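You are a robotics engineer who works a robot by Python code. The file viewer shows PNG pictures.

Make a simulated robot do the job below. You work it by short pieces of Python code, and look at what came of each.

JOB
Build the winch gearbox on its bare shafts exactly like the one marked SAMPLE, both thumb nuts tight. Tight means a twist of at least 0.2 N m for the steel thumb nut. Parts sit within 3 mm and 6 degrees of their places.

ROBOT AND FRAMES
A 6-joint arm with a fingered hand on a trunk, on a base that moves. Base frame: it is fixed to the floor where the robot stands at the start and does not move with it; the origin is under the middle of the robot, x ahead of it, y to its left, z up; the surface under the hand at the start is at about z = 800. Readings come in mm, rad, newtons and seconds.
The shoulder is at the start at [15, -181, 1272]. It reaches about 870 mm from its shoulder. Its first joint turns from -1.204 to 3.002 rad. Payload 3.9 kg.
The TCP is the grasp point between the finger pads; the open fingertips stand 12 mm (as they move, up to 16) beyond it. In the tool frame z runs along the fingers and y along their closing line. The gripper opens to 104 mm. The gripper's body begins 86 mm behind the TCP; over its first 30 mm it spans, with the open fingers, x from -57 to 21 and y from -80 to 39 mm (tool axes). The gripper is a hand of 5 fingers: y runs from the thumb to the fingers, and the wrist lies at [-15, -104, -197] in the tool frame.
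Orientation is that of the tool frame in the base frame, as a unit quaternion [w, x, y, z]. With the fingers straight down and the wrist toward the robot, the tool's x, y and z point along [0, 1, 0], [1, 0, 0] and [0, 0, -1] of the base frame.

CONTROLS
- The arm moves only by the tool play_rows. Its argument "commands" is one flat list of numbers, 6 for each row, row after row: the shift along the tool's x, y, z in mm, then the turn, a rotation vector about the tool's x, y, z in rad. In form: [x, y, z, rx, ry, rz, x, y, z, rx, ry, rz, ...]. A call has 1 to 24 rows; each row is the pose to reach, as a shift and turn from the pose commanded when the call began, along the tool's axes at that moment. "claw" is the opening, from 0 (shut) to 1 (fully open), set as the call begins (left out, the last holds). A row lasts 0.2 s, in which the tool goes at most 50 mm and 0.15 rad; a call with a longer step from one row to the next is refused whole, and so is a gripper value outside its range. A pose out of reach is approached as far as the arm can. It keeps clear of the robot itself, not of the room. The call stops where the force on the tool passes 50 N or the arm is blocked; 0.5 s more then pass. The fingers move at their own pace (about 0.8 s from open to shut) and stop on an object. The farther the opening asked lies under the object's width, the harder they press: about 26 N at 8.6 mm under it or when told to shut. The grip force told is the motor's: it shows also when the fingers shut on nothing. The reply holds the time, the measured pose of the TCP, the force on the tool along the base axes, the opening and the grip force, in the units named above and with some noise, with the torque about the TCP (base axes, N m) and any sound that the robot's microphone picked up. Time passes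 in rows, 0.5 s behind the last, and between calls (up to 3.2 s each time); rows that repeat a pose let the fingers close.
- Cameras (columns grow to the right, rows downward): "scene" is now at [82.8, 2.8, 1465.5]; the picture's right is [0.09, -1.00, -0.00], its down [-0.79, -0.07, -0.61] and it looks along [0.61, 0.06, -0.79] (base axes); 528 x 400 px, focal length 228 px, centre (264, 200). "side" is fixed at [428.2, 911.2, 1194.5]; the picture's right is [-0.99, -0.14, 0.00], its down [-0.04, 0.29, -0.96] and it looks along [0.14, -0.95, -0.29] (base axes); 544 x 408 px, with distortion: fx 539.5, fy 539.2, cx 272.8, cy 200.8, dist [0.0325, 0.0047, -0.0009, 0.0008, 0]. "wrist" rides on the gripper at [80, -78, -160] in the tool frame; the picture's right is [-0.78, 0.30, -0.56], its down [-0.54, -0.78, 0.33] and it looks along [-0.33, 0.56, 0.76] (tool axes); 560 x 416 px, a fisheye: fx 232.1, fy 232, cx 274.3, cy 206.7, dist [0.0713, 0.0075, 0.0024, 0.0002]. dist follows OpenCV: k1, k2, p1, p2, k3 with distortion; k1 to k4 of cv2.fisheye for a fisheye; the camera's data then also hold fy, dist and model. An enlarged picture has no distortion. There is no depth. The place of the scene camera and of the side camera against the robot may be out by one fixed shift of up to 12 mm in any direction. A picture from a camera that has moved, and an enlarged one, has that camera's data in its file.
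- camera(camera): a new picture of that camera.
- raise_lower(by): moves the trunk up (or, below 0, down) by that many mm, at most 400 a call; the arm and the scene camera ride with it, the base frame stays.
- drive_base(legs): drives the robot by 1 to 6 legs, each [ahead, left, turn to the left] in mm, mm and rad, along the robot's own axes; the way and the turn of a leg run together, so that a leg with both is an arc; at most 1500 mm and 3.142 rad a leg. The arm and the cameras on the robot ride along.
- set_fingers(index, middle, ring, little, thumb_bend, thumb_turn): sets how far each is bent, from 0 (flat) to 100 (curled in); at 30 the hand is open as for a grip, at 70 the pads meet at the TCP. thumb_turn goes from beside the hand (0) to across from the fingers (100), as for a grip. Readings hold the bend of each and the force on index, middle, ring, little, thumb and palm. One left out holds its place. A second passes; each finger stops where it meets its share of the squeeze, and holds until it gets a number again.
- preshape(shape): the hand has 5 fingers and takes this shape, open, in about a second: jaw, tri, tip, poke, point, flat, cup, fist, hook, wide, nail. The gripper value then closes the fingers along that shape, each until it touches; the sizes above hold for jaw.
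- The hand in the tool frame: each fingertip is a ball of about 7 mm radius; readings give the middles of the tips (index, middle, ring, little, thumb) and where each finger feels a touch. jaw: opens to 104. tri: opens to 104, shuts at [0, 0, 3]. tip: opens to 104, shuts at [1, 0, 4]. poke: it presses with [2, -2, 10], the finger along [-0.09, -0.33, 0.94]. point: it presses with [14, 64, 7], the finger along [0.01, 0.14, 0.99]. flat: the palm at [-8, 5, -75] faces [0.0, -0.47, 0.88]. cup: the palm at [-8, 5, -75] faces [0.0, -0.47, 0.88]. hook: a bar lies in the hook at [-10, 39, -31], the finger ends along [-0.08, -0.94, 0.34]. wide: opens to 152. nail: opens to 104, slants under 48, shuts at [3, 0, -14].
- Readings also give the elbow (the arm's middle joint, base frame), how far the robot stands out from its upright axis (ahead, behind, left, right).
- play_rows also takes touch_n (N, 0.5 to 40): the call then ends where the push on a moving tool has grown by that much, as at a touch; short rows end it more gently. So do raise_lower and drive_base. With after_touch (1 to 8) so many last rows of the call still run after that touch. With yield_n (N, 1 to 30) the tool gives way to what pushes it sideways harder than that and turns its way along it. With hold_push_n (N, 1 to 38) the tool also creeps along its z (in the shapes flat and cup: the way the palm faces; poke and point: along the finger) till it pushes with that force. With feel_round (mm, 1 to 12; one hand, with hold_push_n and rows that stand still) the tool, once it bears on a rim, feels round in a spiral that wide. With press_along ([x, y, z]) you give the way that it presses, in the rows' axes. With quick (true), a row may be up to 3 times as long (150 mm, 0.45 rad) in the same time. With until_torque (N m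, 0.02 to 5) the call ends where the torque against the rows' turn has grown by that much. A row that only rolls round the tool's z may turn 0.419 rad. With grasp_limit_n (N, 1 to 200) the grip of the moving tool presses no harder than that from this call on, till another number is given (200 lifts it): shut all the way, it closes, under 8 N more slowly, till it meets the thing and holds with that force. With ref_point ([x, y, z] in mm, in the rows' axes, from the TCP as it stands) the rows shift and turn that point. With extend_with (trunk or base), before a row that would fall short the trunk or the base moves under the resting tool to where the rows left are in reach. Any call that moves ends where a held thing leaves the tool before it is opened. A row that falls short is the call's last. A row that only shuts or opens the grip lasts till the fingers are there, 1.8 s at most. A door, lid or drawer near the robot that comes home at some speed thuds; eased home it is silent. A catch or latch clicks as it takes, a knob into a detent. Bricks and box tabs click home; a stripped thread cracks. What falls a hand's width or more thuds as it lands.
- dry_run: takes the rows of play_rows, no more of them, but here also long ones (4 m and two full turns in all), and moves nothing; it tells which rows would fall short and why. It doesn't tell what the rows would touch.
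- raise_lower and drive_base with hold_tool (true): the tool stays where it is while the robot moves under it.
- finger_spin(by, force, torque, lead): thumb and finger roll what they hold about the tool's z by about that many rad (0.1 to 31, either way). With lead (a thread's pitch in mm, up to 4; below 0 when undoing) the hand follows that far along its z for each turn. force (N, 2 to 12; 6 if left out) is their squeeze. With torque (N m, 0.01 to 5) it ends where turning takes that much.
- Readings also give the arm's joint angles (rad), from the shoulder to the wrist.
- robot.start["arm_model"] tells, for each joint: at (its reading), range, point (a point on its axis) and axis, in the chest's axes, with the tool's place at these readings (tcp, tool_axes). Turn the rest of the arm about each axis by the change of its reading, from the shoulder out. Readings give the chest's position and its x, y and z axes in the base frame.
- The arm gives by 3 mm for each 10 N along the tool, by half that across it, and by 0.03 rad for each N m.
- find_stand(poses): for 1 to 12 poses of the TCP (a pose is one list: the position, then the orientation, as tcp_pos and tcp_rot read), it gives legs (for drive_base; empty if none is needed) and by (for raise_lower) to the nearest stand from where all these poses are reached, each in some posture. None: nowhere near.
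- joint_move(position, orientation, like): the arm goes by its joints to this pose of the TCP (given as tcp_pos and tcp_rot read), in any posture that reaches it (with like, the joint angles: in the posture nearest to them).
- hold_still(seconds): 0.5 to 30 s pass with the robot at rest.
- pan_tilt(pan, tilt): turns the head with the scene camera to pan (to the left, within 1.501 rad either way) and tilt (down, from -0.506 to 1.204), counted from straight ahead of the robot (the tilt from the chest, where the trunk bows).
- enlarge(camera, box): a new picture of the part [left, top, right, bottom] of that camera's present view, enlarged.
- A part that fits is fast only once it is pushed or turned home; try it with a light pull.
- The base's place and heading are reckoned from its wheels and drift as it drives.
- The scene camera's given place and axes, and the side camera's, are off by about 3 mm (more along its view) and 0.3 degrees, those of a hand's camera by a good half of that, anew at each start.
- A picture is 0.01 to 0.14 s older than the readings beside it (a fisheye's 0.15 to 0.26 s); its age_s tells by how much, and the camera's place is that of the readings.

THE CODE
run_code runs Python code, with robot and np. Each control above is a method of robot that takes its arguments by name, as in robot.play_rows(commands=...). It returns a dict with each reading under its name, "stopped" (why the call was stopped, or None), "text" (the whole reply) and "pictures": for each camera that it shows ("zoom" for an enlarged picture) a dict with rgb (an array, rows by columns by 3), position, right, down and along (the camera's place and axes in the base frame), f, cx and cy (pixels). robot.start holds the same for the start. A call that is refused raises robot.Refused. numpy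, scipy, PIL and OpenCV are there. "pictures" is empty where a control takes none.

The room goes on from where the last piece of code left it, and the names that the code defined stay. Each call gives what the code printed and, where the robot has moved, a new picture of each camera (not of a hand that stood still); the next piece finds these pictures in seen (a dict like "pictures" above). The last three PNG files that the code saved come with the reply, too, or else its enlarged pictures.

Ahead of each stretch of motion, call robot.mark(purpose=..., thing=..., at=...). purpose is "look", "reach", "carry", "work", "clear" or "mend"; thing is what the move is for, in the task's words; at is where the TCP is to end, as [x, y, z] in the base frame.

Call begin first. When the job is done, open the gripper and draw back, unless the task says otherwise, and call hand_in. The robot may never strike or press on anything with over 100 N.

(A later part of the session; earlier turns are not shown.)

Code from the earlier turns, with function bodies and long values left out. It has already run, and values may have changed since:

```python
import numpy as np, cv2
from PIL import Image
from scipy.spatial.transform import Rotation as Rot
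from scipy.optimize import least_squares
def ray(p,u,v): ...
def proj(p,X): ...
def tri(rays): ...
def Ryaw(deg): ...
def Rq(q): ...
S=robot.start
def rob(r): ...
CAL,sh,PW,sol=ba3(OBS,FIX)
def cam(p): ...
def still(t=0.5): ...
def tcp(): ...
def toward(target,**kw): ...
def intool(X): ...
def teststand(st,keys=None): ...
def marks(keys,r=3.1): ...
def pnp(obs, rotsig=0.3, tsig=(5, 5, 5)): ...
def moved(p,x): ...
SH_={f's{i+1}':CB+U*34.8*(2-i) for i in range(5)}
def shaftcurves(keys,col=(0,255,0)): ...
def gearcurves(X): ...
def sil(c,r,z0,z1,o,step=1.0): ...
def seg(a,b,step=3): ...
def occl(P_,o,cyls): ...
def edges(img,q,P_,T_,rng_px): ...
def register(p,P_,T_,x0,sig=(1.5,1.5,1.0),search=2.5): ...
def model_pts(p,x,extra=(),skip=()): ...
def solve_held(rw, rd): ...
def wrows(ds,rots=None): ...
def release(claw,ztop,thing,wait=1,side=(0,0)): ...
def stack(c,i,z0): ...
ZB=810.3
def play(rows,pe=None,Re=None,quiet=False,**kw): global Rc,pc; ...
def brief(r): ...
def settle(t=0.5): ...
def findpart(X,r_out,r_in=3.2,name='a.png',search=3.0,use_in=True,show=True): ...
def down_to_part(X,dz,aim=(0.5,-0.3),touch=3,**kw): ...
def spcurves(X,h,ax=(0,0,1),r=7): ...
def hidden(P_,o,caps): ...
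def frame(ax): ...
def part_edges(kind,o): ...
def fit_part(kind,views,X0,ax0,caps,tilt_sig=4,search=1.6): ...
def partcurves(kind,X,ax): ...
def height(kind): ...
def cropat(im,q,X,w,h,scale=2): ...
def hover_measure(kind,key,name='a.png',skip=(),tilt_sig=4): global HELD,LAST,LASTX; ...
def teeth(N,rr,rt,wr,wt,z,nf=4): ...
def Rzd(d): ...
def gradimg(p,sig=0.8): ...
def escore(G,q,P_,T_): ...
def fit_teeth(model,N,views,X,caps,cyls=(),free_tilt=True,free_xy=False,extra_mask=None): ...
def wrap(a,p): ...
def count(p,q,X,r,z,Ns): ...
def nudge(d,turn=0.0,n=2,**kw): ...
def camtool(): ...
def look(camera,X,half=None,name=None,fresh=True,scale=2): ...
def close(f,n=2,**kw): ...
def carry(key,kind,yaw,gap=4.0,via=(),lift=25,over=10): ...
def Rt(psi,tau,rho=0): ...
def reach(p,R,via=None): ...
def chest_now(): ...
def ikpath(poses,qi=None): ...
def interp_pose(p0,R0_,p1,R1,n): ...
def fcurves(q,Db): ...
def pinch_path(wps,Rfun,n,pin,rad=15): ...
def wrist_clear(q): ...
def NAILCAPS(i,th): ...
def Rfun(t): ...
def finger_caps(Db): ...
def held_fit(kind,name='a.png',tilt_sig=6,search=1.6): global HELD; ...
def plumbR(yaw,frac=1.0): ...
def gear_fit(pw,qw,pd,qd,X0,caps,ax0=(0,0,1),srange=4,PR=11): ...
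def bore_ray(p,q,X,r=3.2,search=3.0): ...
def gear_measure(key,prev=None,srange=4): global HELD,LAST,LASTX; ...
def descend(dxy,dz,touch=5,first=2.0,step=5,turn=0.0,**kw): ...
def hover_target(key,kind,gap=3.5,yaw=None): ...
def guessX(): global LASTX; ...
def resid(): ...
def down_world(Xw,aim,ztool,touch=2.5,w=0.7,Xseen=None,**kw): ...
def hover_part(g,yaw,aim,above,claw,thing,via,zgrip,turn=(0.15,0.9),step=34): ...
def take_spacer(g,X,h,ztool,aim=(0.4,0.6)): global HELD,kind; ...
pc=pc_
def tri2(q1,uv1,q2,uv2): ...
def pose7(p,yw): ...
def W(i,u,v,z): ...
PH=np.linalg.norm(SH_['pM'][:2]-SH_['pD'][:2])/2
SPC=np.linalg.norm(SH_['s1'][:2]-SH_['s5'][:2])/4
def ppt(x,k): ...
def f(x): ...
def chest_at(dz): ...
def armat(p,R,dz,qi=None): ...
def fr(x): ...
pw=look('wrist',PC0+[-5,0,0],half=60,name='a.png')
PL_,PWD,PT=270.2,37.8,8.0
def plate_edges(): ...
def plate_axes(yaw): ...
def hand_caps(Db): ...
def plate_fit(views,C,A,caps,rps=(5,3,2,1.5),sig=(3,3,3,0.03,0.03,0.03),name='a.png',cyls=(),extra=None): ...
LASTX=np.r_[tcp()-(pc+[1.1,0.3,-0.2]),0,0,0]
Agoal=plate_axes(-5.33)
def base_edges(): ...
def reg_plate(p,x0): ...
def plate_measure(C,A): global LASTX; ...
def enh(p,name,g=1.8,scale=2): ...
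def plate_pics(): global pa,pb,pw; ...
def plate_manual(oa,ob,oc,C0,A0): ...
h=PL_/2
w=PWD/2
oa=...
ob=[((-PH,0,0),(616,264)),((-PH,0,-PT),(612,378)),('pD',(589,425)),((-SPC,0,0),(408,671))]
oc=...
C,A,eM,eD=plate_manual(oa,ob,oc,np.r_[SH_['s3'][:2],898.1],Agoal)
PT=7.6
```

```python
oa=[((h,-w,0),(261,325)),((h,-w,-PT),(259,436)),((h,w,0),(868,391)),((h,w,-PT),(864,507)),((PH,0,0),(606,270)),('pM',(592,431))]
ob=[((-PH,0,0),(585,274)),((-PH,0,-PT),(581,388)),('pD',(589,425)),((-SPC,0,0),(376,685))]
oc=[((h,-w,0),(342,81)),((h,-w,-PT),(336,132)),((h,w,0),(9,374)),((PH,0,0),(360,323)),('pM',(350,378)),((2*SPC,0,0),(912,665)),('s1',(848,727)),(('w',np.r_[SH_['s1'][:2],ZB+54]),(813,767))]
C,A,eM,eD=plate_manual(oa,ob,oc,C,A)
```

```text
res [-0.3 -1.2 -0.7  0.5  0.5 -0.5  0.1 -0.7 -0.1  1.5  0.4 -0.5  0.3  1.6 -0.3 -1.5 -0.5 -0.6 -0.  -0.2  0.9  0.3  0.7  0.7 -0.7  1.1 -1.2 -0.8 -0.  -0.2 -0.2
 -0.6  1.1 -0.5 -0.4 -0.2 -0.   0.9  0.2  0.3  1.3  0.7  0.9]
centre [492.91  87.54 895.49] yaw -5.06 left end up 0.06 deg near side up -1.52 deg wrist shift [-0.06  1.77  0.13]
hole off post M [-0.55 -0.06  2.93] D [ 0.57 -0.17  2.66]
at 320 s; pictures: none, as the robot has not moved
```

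```python
z0=pc[2];dz=2.8+885.1-(ZB+55)+0.8
r=descend([0,0.1],dz,touch=3.5,first=1.6,turn=-0.25,step=4)
print('went',z0-pc[2],'of',dz,S['finger forces'])
settle();print(S['mean force'],S['wrist_torque'])
look('side',SH_['s2']-[0,0,5],50,'a.png');look('side',SH_['pD']-[0,0,15],24,'b.png')
look('wrist',(SH_['pM']+SH_['s1'])/2-[0,0,10],62,'c.png')
```

```text
t 322.0 | pos [493.8, 89.1, 857.5] cmd [493.2  90.1 858.9] | F [-0.4, -0.2, 0.8] | w 32.3 gf 8.0 ff [7.1, 0.1, 0.0, 0.0, 7.3, 0.1] | tips [1.6, 22.9, -13.9] [1.6, -24.4, -14.9]
   > touch: [[0.7, 18.5, -12.8], -, -, -, [1.2, -18.9, -13.3]]
went 23.399999999999977 of 23.400000000000023 [7.1, 0.1, 0.0, 0.0, 7.3, 0.1]
[-0.11, 0.04, 0.48] [-0.01, 0.01, 0.0]
at 323 s; pictures: scene, wrist, side, a.png, b.png, c.png
```

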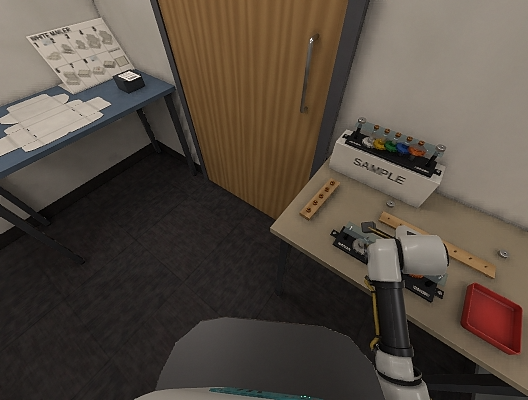

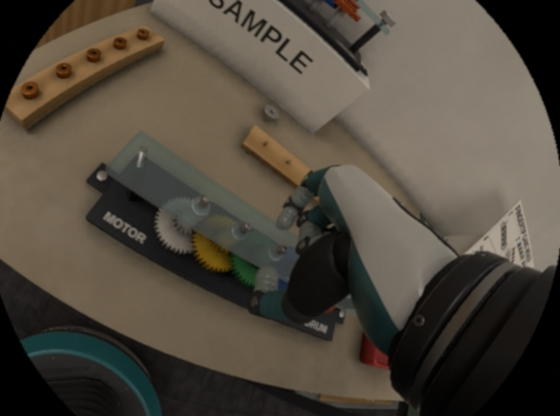

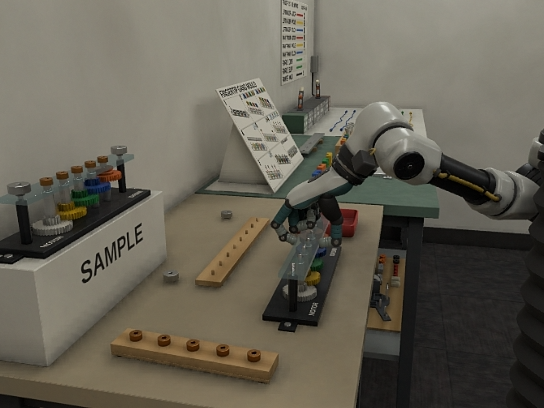

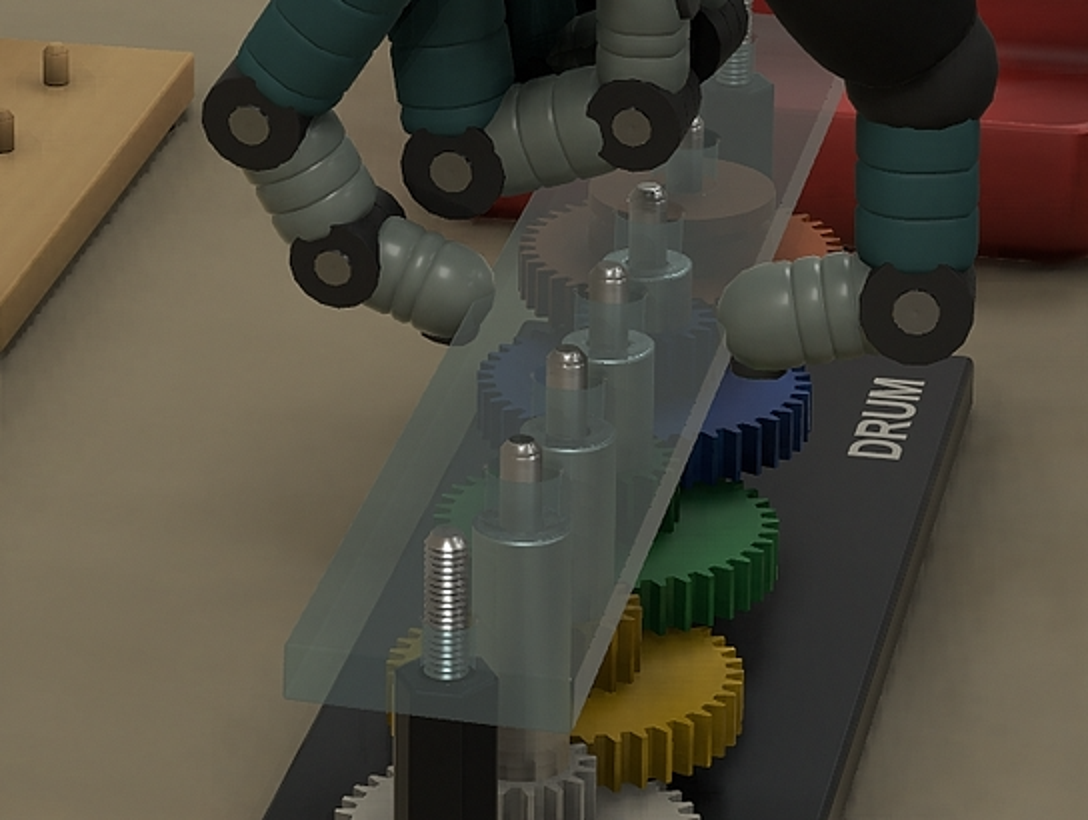

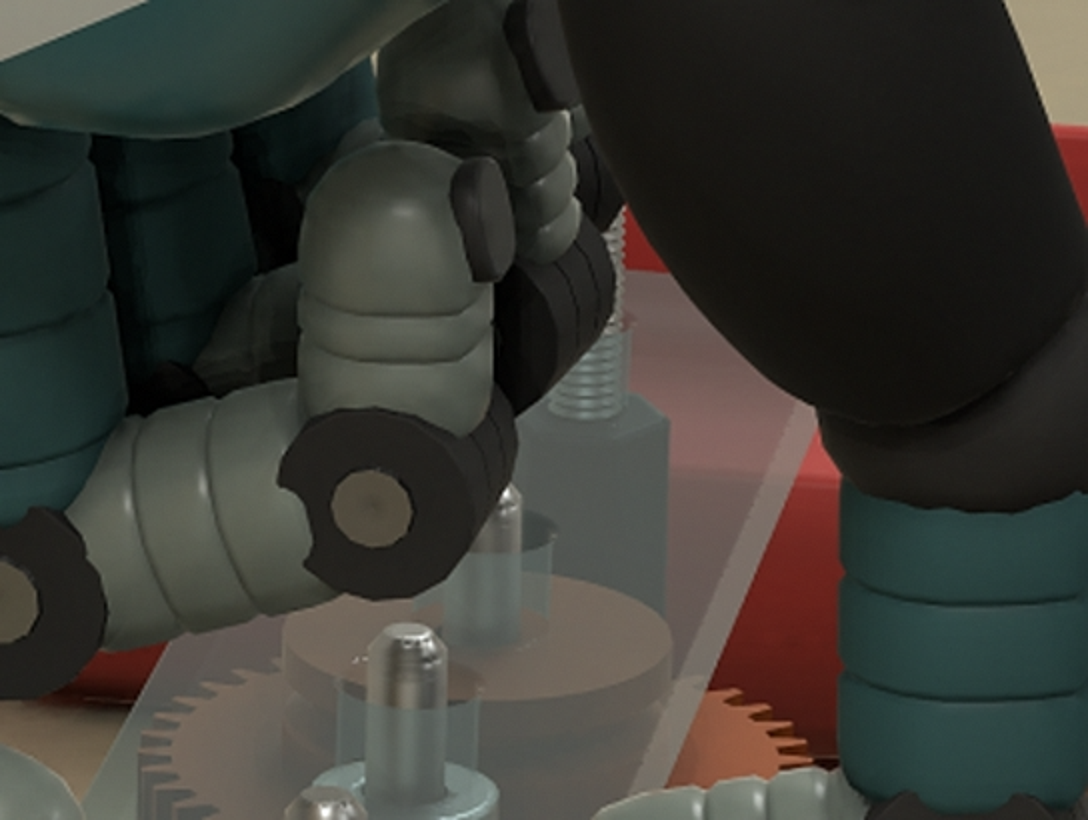

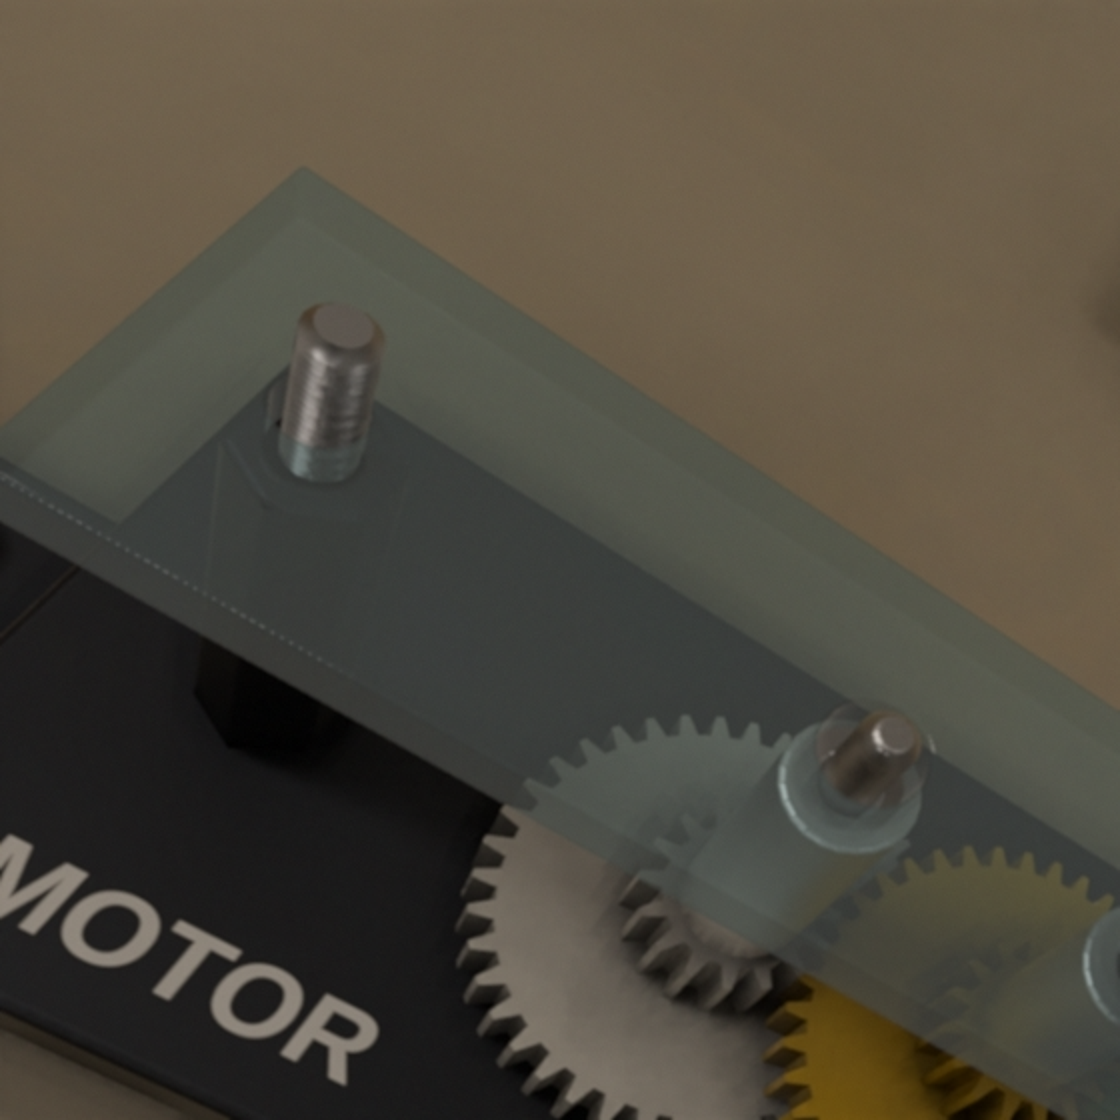

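```python
r=release(0.42,886,'cover plate')
PTOP=ZB+55+7.7
for nm in ('b0','b1','b2','b3','b4'):
    g=np.array(PW[nm]);print(nm,g,[(yw,reach(g+[0,0,-16],Ryaw(yw),via=(g+[0,0,30],Ryaw(yw)))[:30]) for yw in (30,40,50,60)])
for k in ('s1','s2','s3','s4','s5'):
    print(k,[(yw,reach(np.r_[SH_[k][:2],892],Ryaw(yw),via=(np.r_[SH_[k][:2]+[40,30],892],Ryaw(yw)))[:30]) for yw in (10,20,30,38)])
look('side',SH_['s2']-[0,0,8],45,'a.png')
look('side',np.array(PW['b2']),50,'b.png')
```

```text
t 324.3 | pos [493.0, 90.2, 885.6] cmd [493.2  90.1 886. ] | F [0.2, -1.3, -0.3] | w 42.6 gf 0.2 ff [0.1, 0.0, 0.1, 0.0, 0.1, 0.0] | tips [0.9, 28.7, -14.4] [1.0, -29.9, -14.8]
b0 [694.23 325.53 826.7 ] [(30, 'ok'), (40, 'ok'), (50, 'ok'), (60, 'ok')]
b1 [654.77 331.88 826.68] [(30, 'ok'), (40, 'ok'), (50, 'ok'), (60, 'ok')]
b2 [615.27 338.24 826.68] [(30, 'ok'), (40, 'ok'), (50, 'ok'), (60, 'ok')]
b3 [575.76 344.76 826.7 ] [(30, '2 (row 1: the arm would meet t'), (40, 'row 1: the arm would meet the '), (50, 'ok'), (60, 'ok')]
b4 [536.26 350.97 826.68] [(30, '2 (row 1: the arm would meet t'), (40, '2 (row 1: the arm would meet t'), (50, '2 (row 1: the arm would meet t'), (60, '2 (row 1: the arm would meet t')]
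s1 [(10, 'ok'), (20, 'ok'), (30, 'ok'), (38, 'ok')]
s2 [(10, 'ok'), (20, 'ok'), (30, 'ok'), (38, 'ok')]
s3 [(10, 'ok'), (20, 'ok'), (30, 'ok'), (38, 'ok')]
s4 [(10, 'ok'), (20, 'ok'), (30, 'ok'), (38, 'ok')]
s5 [(10, 'ok'), (20, "row 2: the arm can't take that"), (30, "row 2: the arm can't take that"), (38, "row 2: the arm can't take that")]
at 324 s; pictures: scene, wrist, side, a.png, b.png
```

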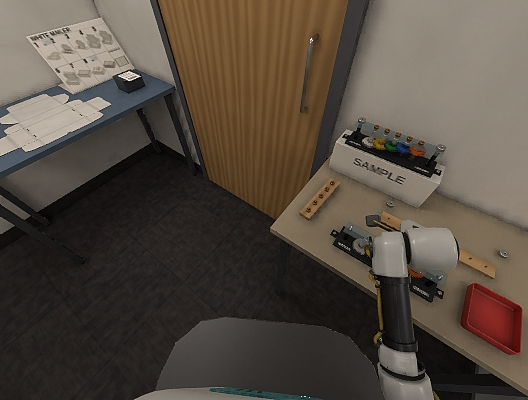

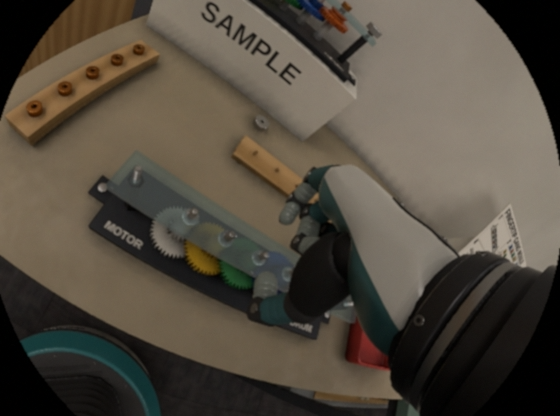

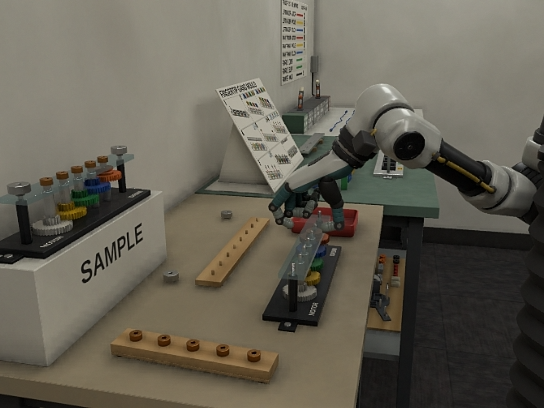

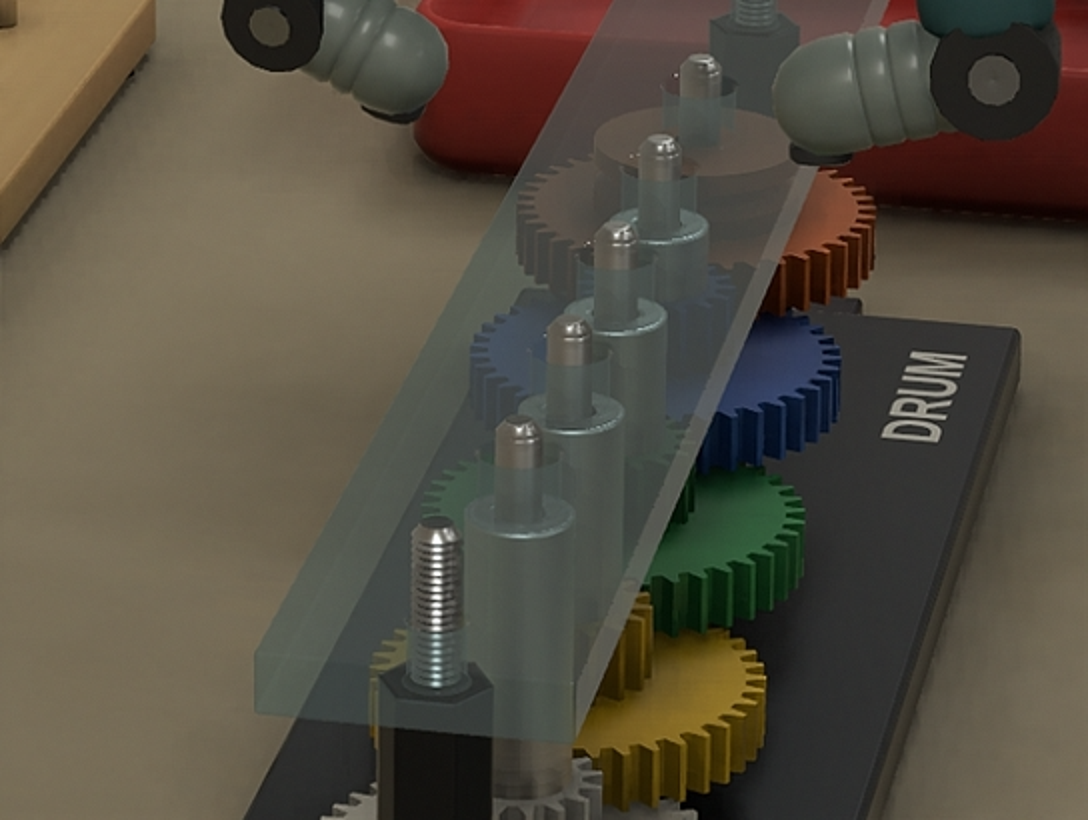

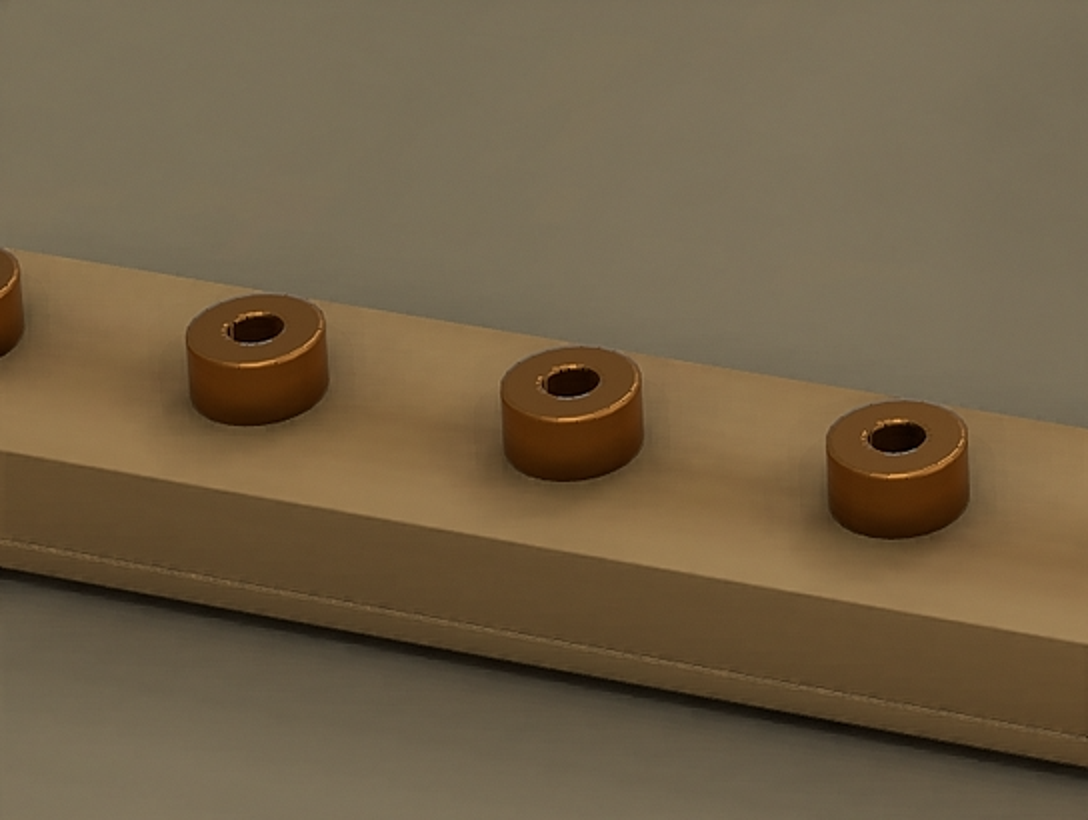

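```python
g=np.array(PW['b4']);print([(yw,reach(g+[0,0,-16],Ryaw(yw),via=(g+[0,0,30],Ryaw(yw)))[:40]) for yw in (66,72,80,90)])
TRUEOFF=np.array([1.4,0.8,-0.5])
BAIM=(2.6,-0.4)
g=np.array(PW['b0'])
r=hover_part(g,36,BAIM,-2.0,0.23,'bronze bushing',[[pc[0]+55,pc[1]+35,889],[g[0]-25,g[1]-30,862]],-15,step=38)
print(S['fingertips'],S['joint angles'])
X=findpart(g+LASTX[:3],8)
pd=look('side',g+[0,0,5],30,'b.png')
```

```text
[(66, 'ok'), (72, 'ok'), (80, 'ok'), (90, 'ok')]
t 328.0 | pos [696.7, 323.0, 825.1] cmd [694.69 322.87 825.2 ] | F [0.2, -0.2, -0.1] | w 24.7 gf 0.0 ff [0.0, 0.1, 0.0, 0.0, 0.0, 0.0] | tips [3.5, 19.5, -13.9] [2.6, -19.8, -15.3]
[[3.5, 19.5, -13.9], [-9.1, -4.4, -47.5], [-24.8, -7.6, -55.6], [-35.6, -8.0, -63.2], [2.6, -19.8, -15.3]] [0.812, -0.024, 0.0, 0.805, 0.099, -0.955, -0.194]
part [691.94 325.32 827.  ] in tool [ 4.84 -2.36 -2.  ] score 3.14
at 329 s; pictures: scene, wrist, side, a.png, b.png
```

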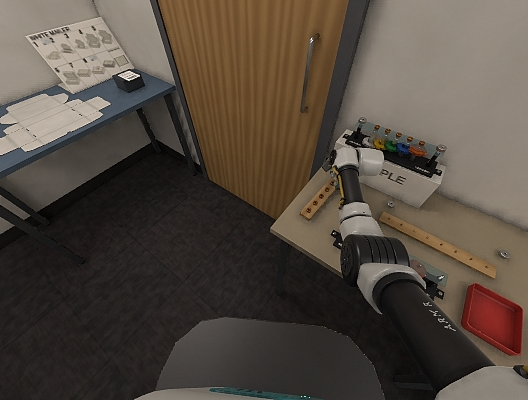

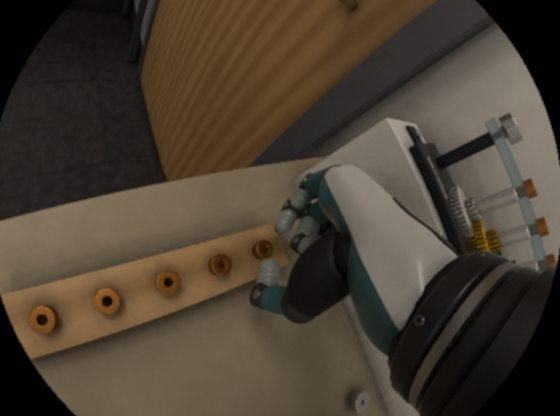

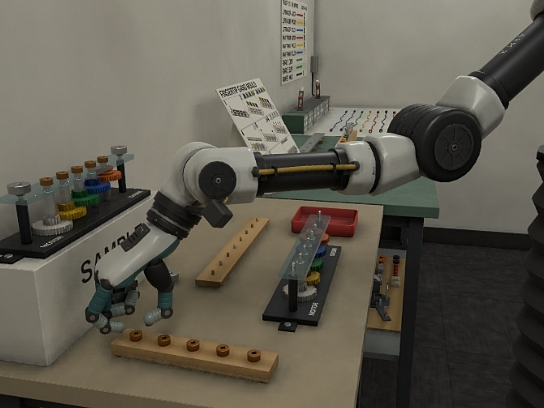

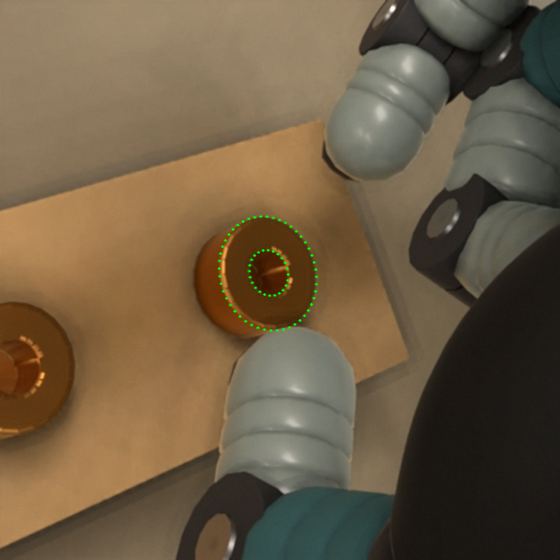

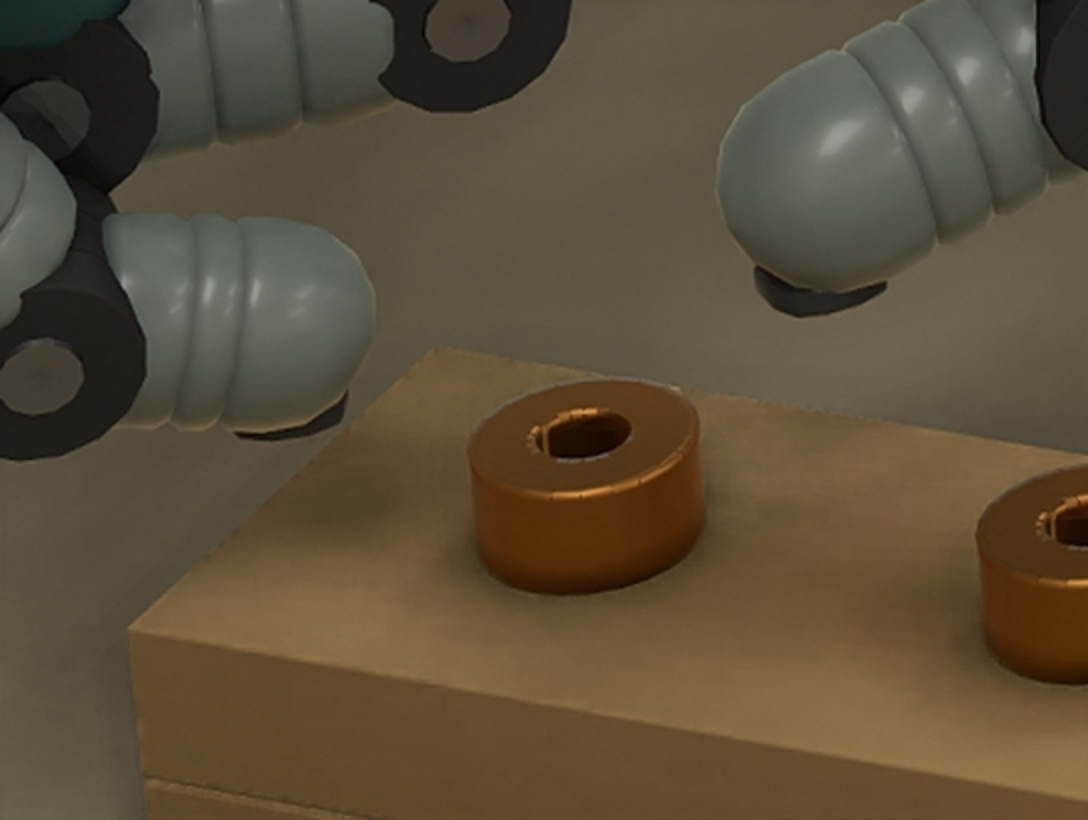

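```python
X=findpart(X,8,show=False)
r=down_world(g,BAIM,-14.0,Xseen=X,w=0.35,touch=2.0)
guessX();X=findpart(X+LASTX[:3]*0,8);X=findpart(np.r_[X[:2],tcp()[2]+14.0],8)
pd=look('side',g+[0,0,0],30,'b.png')
```

```text
part [691.92 325.29 827.  ] in tool [ 4.83 -2.39 -2.  ] score 3.07
by map [694.69 322.87 813.2 ] by sight [691.76 323.5  813.2 ]
t 329.9 | pos [694.4, 323.6, 813.0] cmd [692.79 323.28 813.2 ] | F [-0.2, -0.2, -0.1] | w 24.7 gf 0.0 ff [0.0, 0.0, 0.0, 0.1, 0.0, 0.0] | tips [3.5, 19.5, -13.9] [2.6, -19.8, -15.3]
part [692.55 325.75 827.  ] in tool [  2.84  -0.21 -14.  ] score 3.14
part [692.55 325.76 827.  ] in tool [  2.85  -0.2  -14.  ] score 3.06
at 330 s; pictures: scene, wrist, side, a.png, b.png
```

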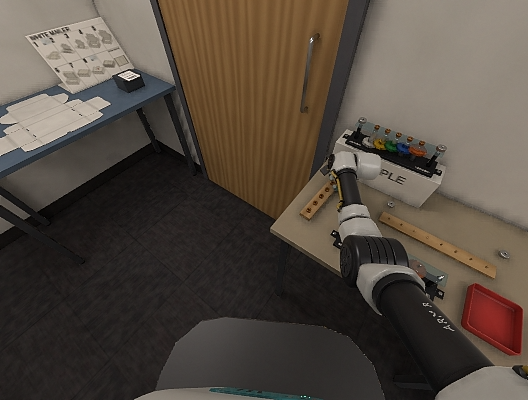

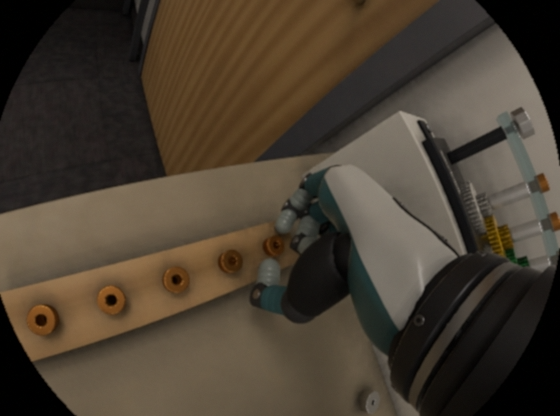

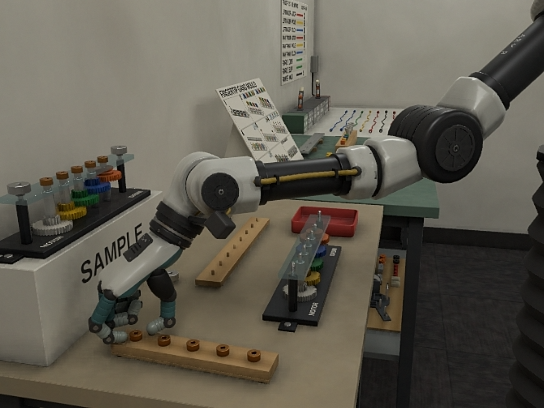

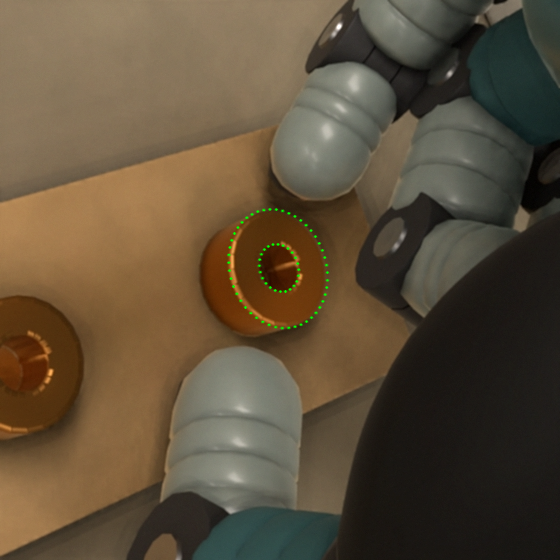

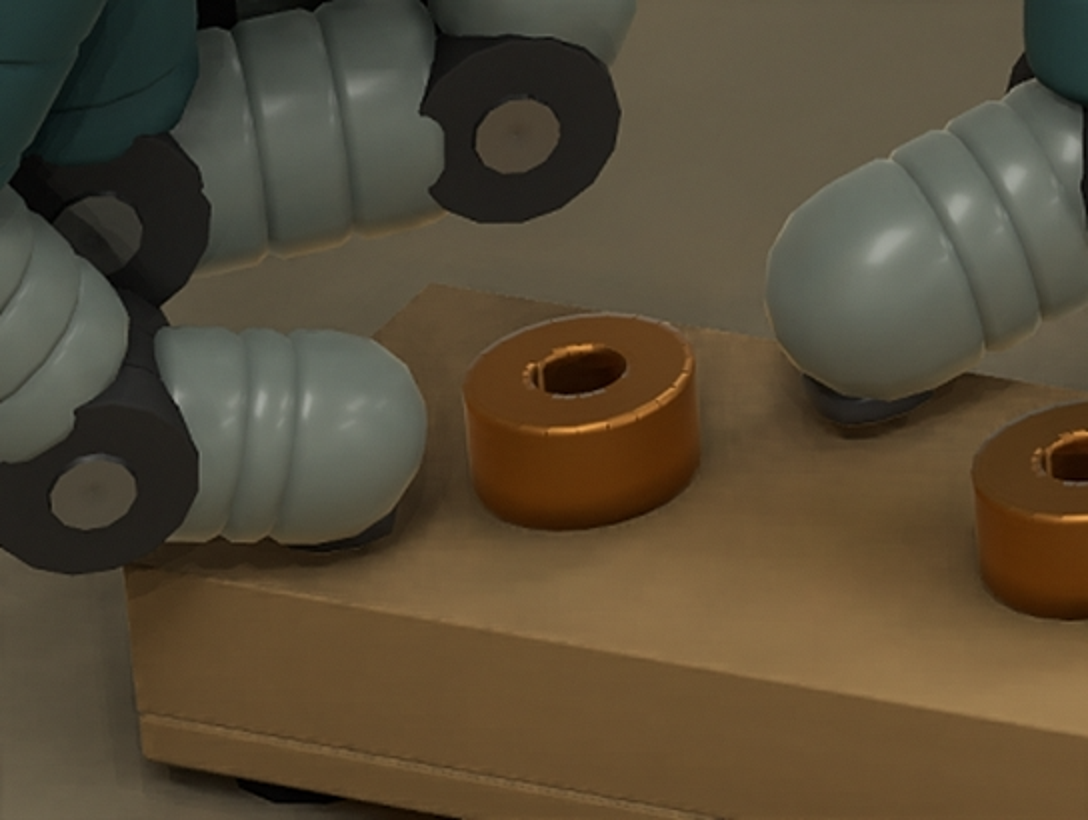

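```python
def nail_grip(d=(0,0),limit=6,zsurf=None):
    zc=pc[2];zr=tcp()[2]
    r=play([[d[0],d[1],0.4,0,0,0]]*2,hold_push_n=3,quiet=True);f1=list(S['finger forces']);z1=tcp()[2]
    r=play([[0,0,0,0,0,0]]*2,claw=0,grasp_limit_n=limit,hold_push_n=3)
    if zsurf is not None: pc[2]=zsurf-6.7-TRUEOFF[2]-0.9
    print('press',f1,'sank',round(zr-z1,1),'from cmd',round(zc,1),'-> pc',pc[2],S['fingertips'][0],S['fingertips'][4],S['finger forces'])
    return min(S['finger forces'][0],S['finger forces'][4])>1.0
ok=nail_grip(zsurf=818.4)
if ok:
    robot.mark(purpose='carry',thing='bronze bushing',at=[487.0,15.5,866.5])
    r=play(wrows([[0,0,2],[0,0,5],[0,0,9],[0,0,13],[0,0,17]]),touch_n=5);settle()
    print(S['fingertips'],S['finger forces'],S.get('touch'))
    guessX();Xg=tcp()+Rq(S['tcp_rot'])@np.array([2.6,-0.4,-14.8])
    pw=look('wrist',Xg,name='a.png');pd=look('side',Xg-[0,0,8],27,'b.png')
```

```text
t 332.1 | pos [693.4, 322.7, 810.6] cmd [692.79 323.28 810.6 ] | F [2.0, 0.4, 2.6] | w 12.9 gf 5.7 ff [7.4, 0.0, 0.1, 0.0, 3.4, 0.0] | tips [2.8, 12.8, -13.8] [3.3, -13.8, -15.8]
   > mean force: [1.28, 1.18, 2.48]
   > touch: [[4.0, 11.4, -9.7], -, -, -, [1.1, -8.3, -15.1]]
press [0.1, 0.0, 0.0, 0.1, 0.7, 0.0] sank 2.0 from cmd 813.2 -> pc 811.3 [2.8, 12.8, -13.8] [3.3, -13.8, -15.8] [7.4, 0.0, 0.1, 0.0, 3.4, 0.0]
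t 333.5 | pos [694.4, 323.7, 825.7] cmd [692.79 323.28 828.3 ] | F [0.1, -0.6, -0.2] | w 12.5 gf 3.4 ff [2.6, 0.0, 0.0, 0.0, 2.5, 0.1] | tips [2.8, 12.8, -13.8] [3.0, -13.9, -15.7]
   > touch: [[0.9, 8.4, -11.9], -, -, -, [1.4, -7.9, -12.7]]
[[2.8, 12.8, -13.8], [-7.3, -4.2, -54.1], [-25.3, -6.0, -62.4], [-36.3, -7.6, -67.2], [3.0, -13.9, -15.7]] [2.6, 0.1, 0.0, 0.1, 2.6, 0.0] [[0.3, 8.3, -11.4], None, None, None, [1.2, -8.1, -12.9]]
at 334 s; pictures: scene, wrist, side, a.png, b.png
```

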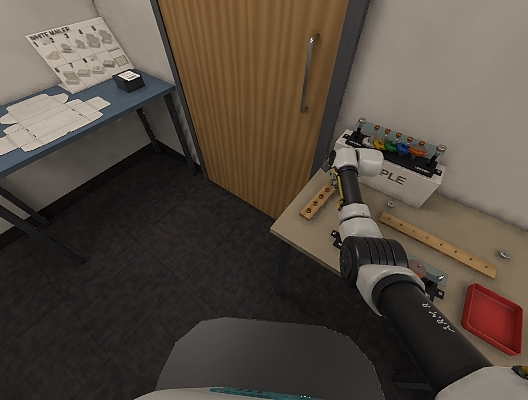

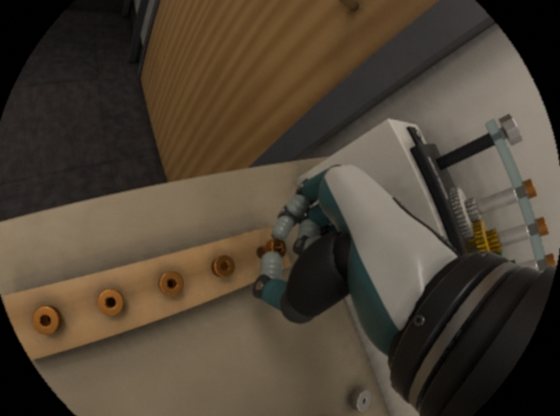

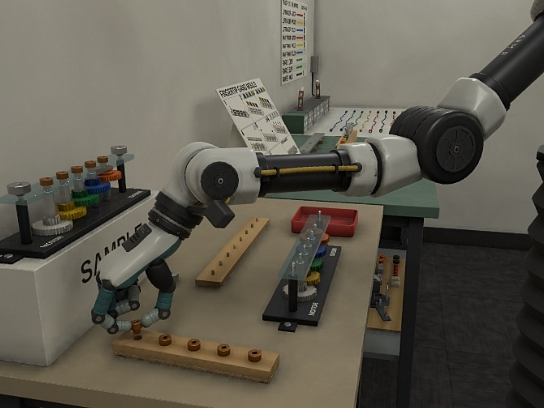

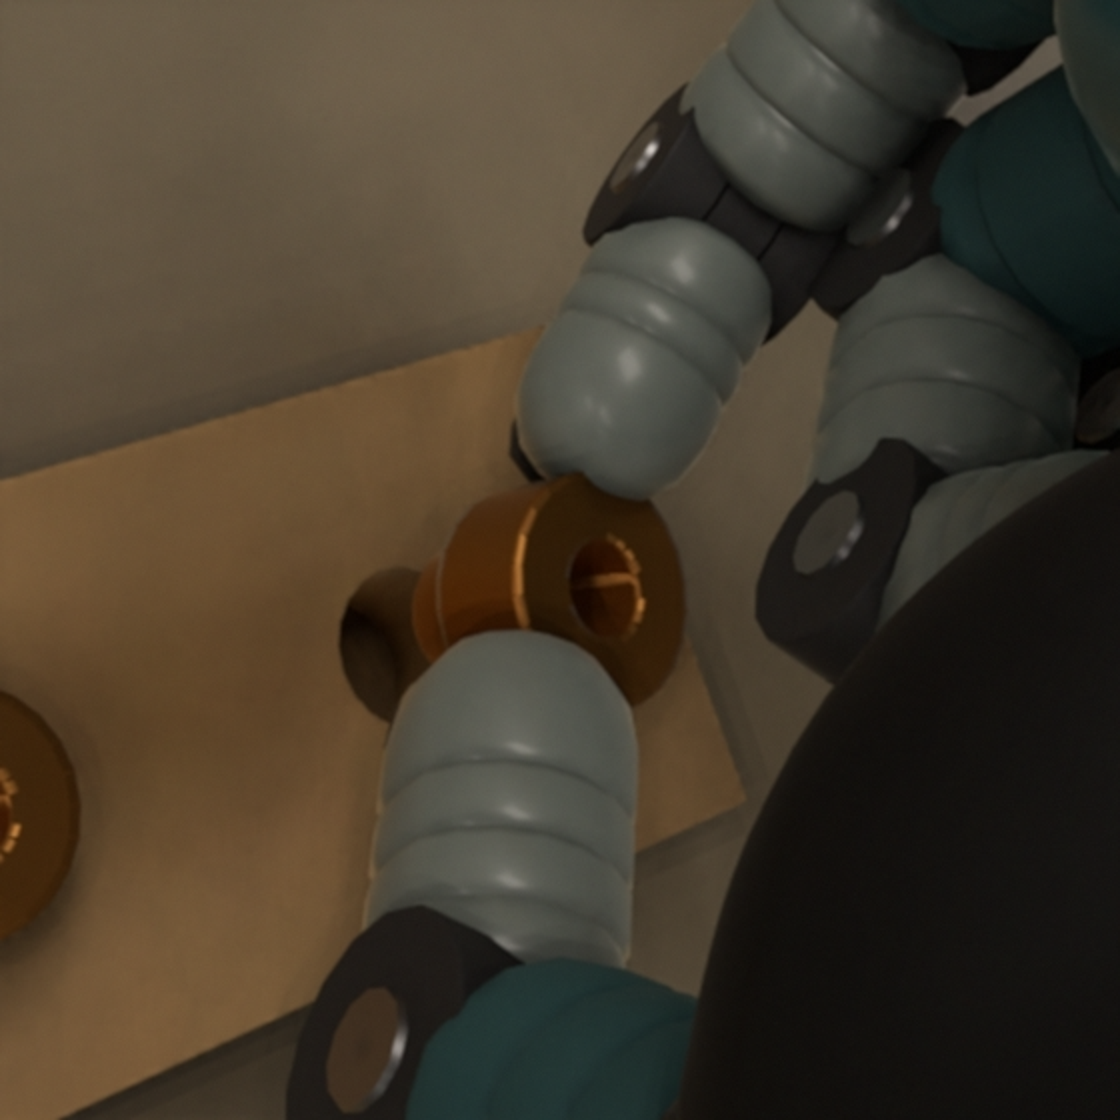

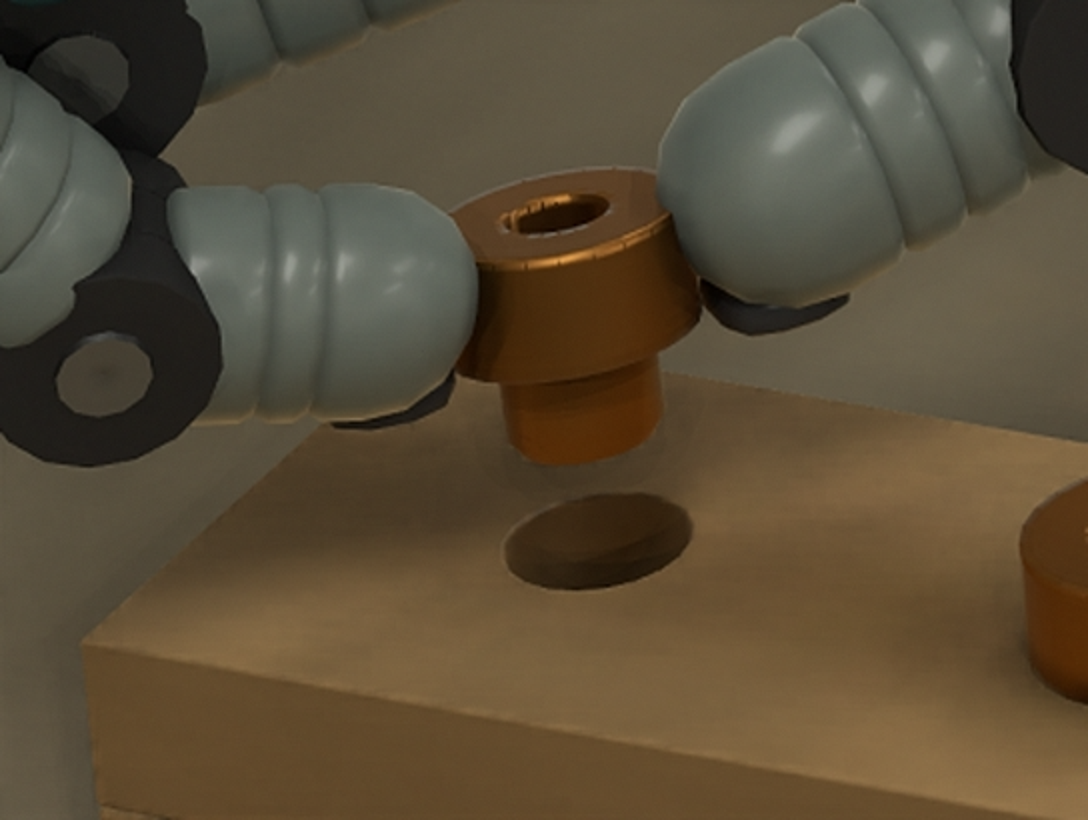

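```python
qd=cam(pd);qw=moved(pw,LASTX)
Xt,res=tri([ray(qw,606/2,587/2),ray(qd,556/2,214/2)]);print(Xt,np.linalg.norm(res[0]),Rq(S['tcp_rot']).T@(Xt+LASTX[:3]-tcp()))
BUSH_R=5.0;BUSH_H=15.0;kind=('bush',)
R=Rq(S['tcp_rot']);ax=np.array([0.05,-0.14,1]);ax/=np.linalg.norm(ax)
HELD=(R.T@(Xt+LASTX[:3]-tcp()),R.T@ax)
held_fit(kind,tilt_sig=8,search=2.0)
```

```text
[694.29 323.09 841.25] 0.09963836217094153 [ -0.84  -0.45 -13.45]
slide 0.15 inl ['0.62/85', '0.47/119'] | tilt deg [ 4.81 -4.96] | in tool [ -0.76  -0.39 -13.5 ] [-6.73  1.18]
at 334 s; pictures: a.png
```

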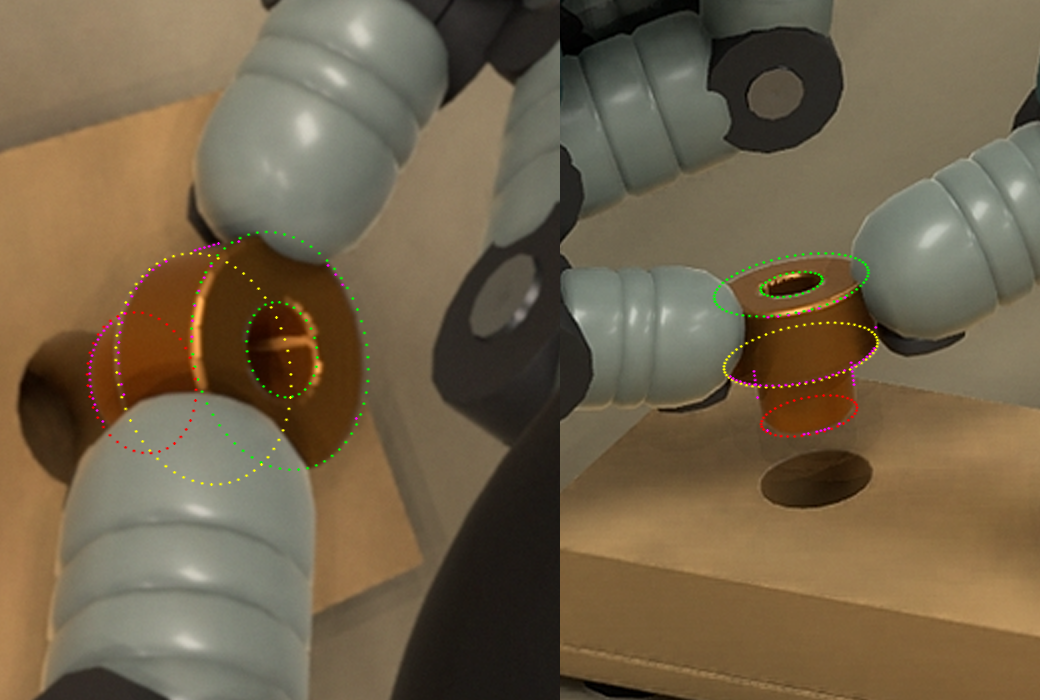

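```python
settle(0.8);print(S['fingertips'],S['finger forces'],S.get('touch'));guessX()
held_fit(kind,tilt_sig=8,search=2.0)
```

```text
[[2.8, 12.8, -13.8], [-7.3, -4.2, -54.1], [-25.3, -6.0, -62.4], [-36.3, -7.6, -67.2], [3.0, -13.9, -15.7]] [2.6, 0.1, 0.0, 0.1, 2.6, 0.0] [[0.7, 8.5, -12.2], None, None, None, [1.2, -7.6, -13.0]]
slide 0.04 inl ['0.62/84', '0.52/117'] | tilt deg [ 4.63 -5.75] | in tool [ -0.91  -0.47 -13.37] [-7.27  0.56]
at 335 s; pictures: scene, wrist, side, a.png
```

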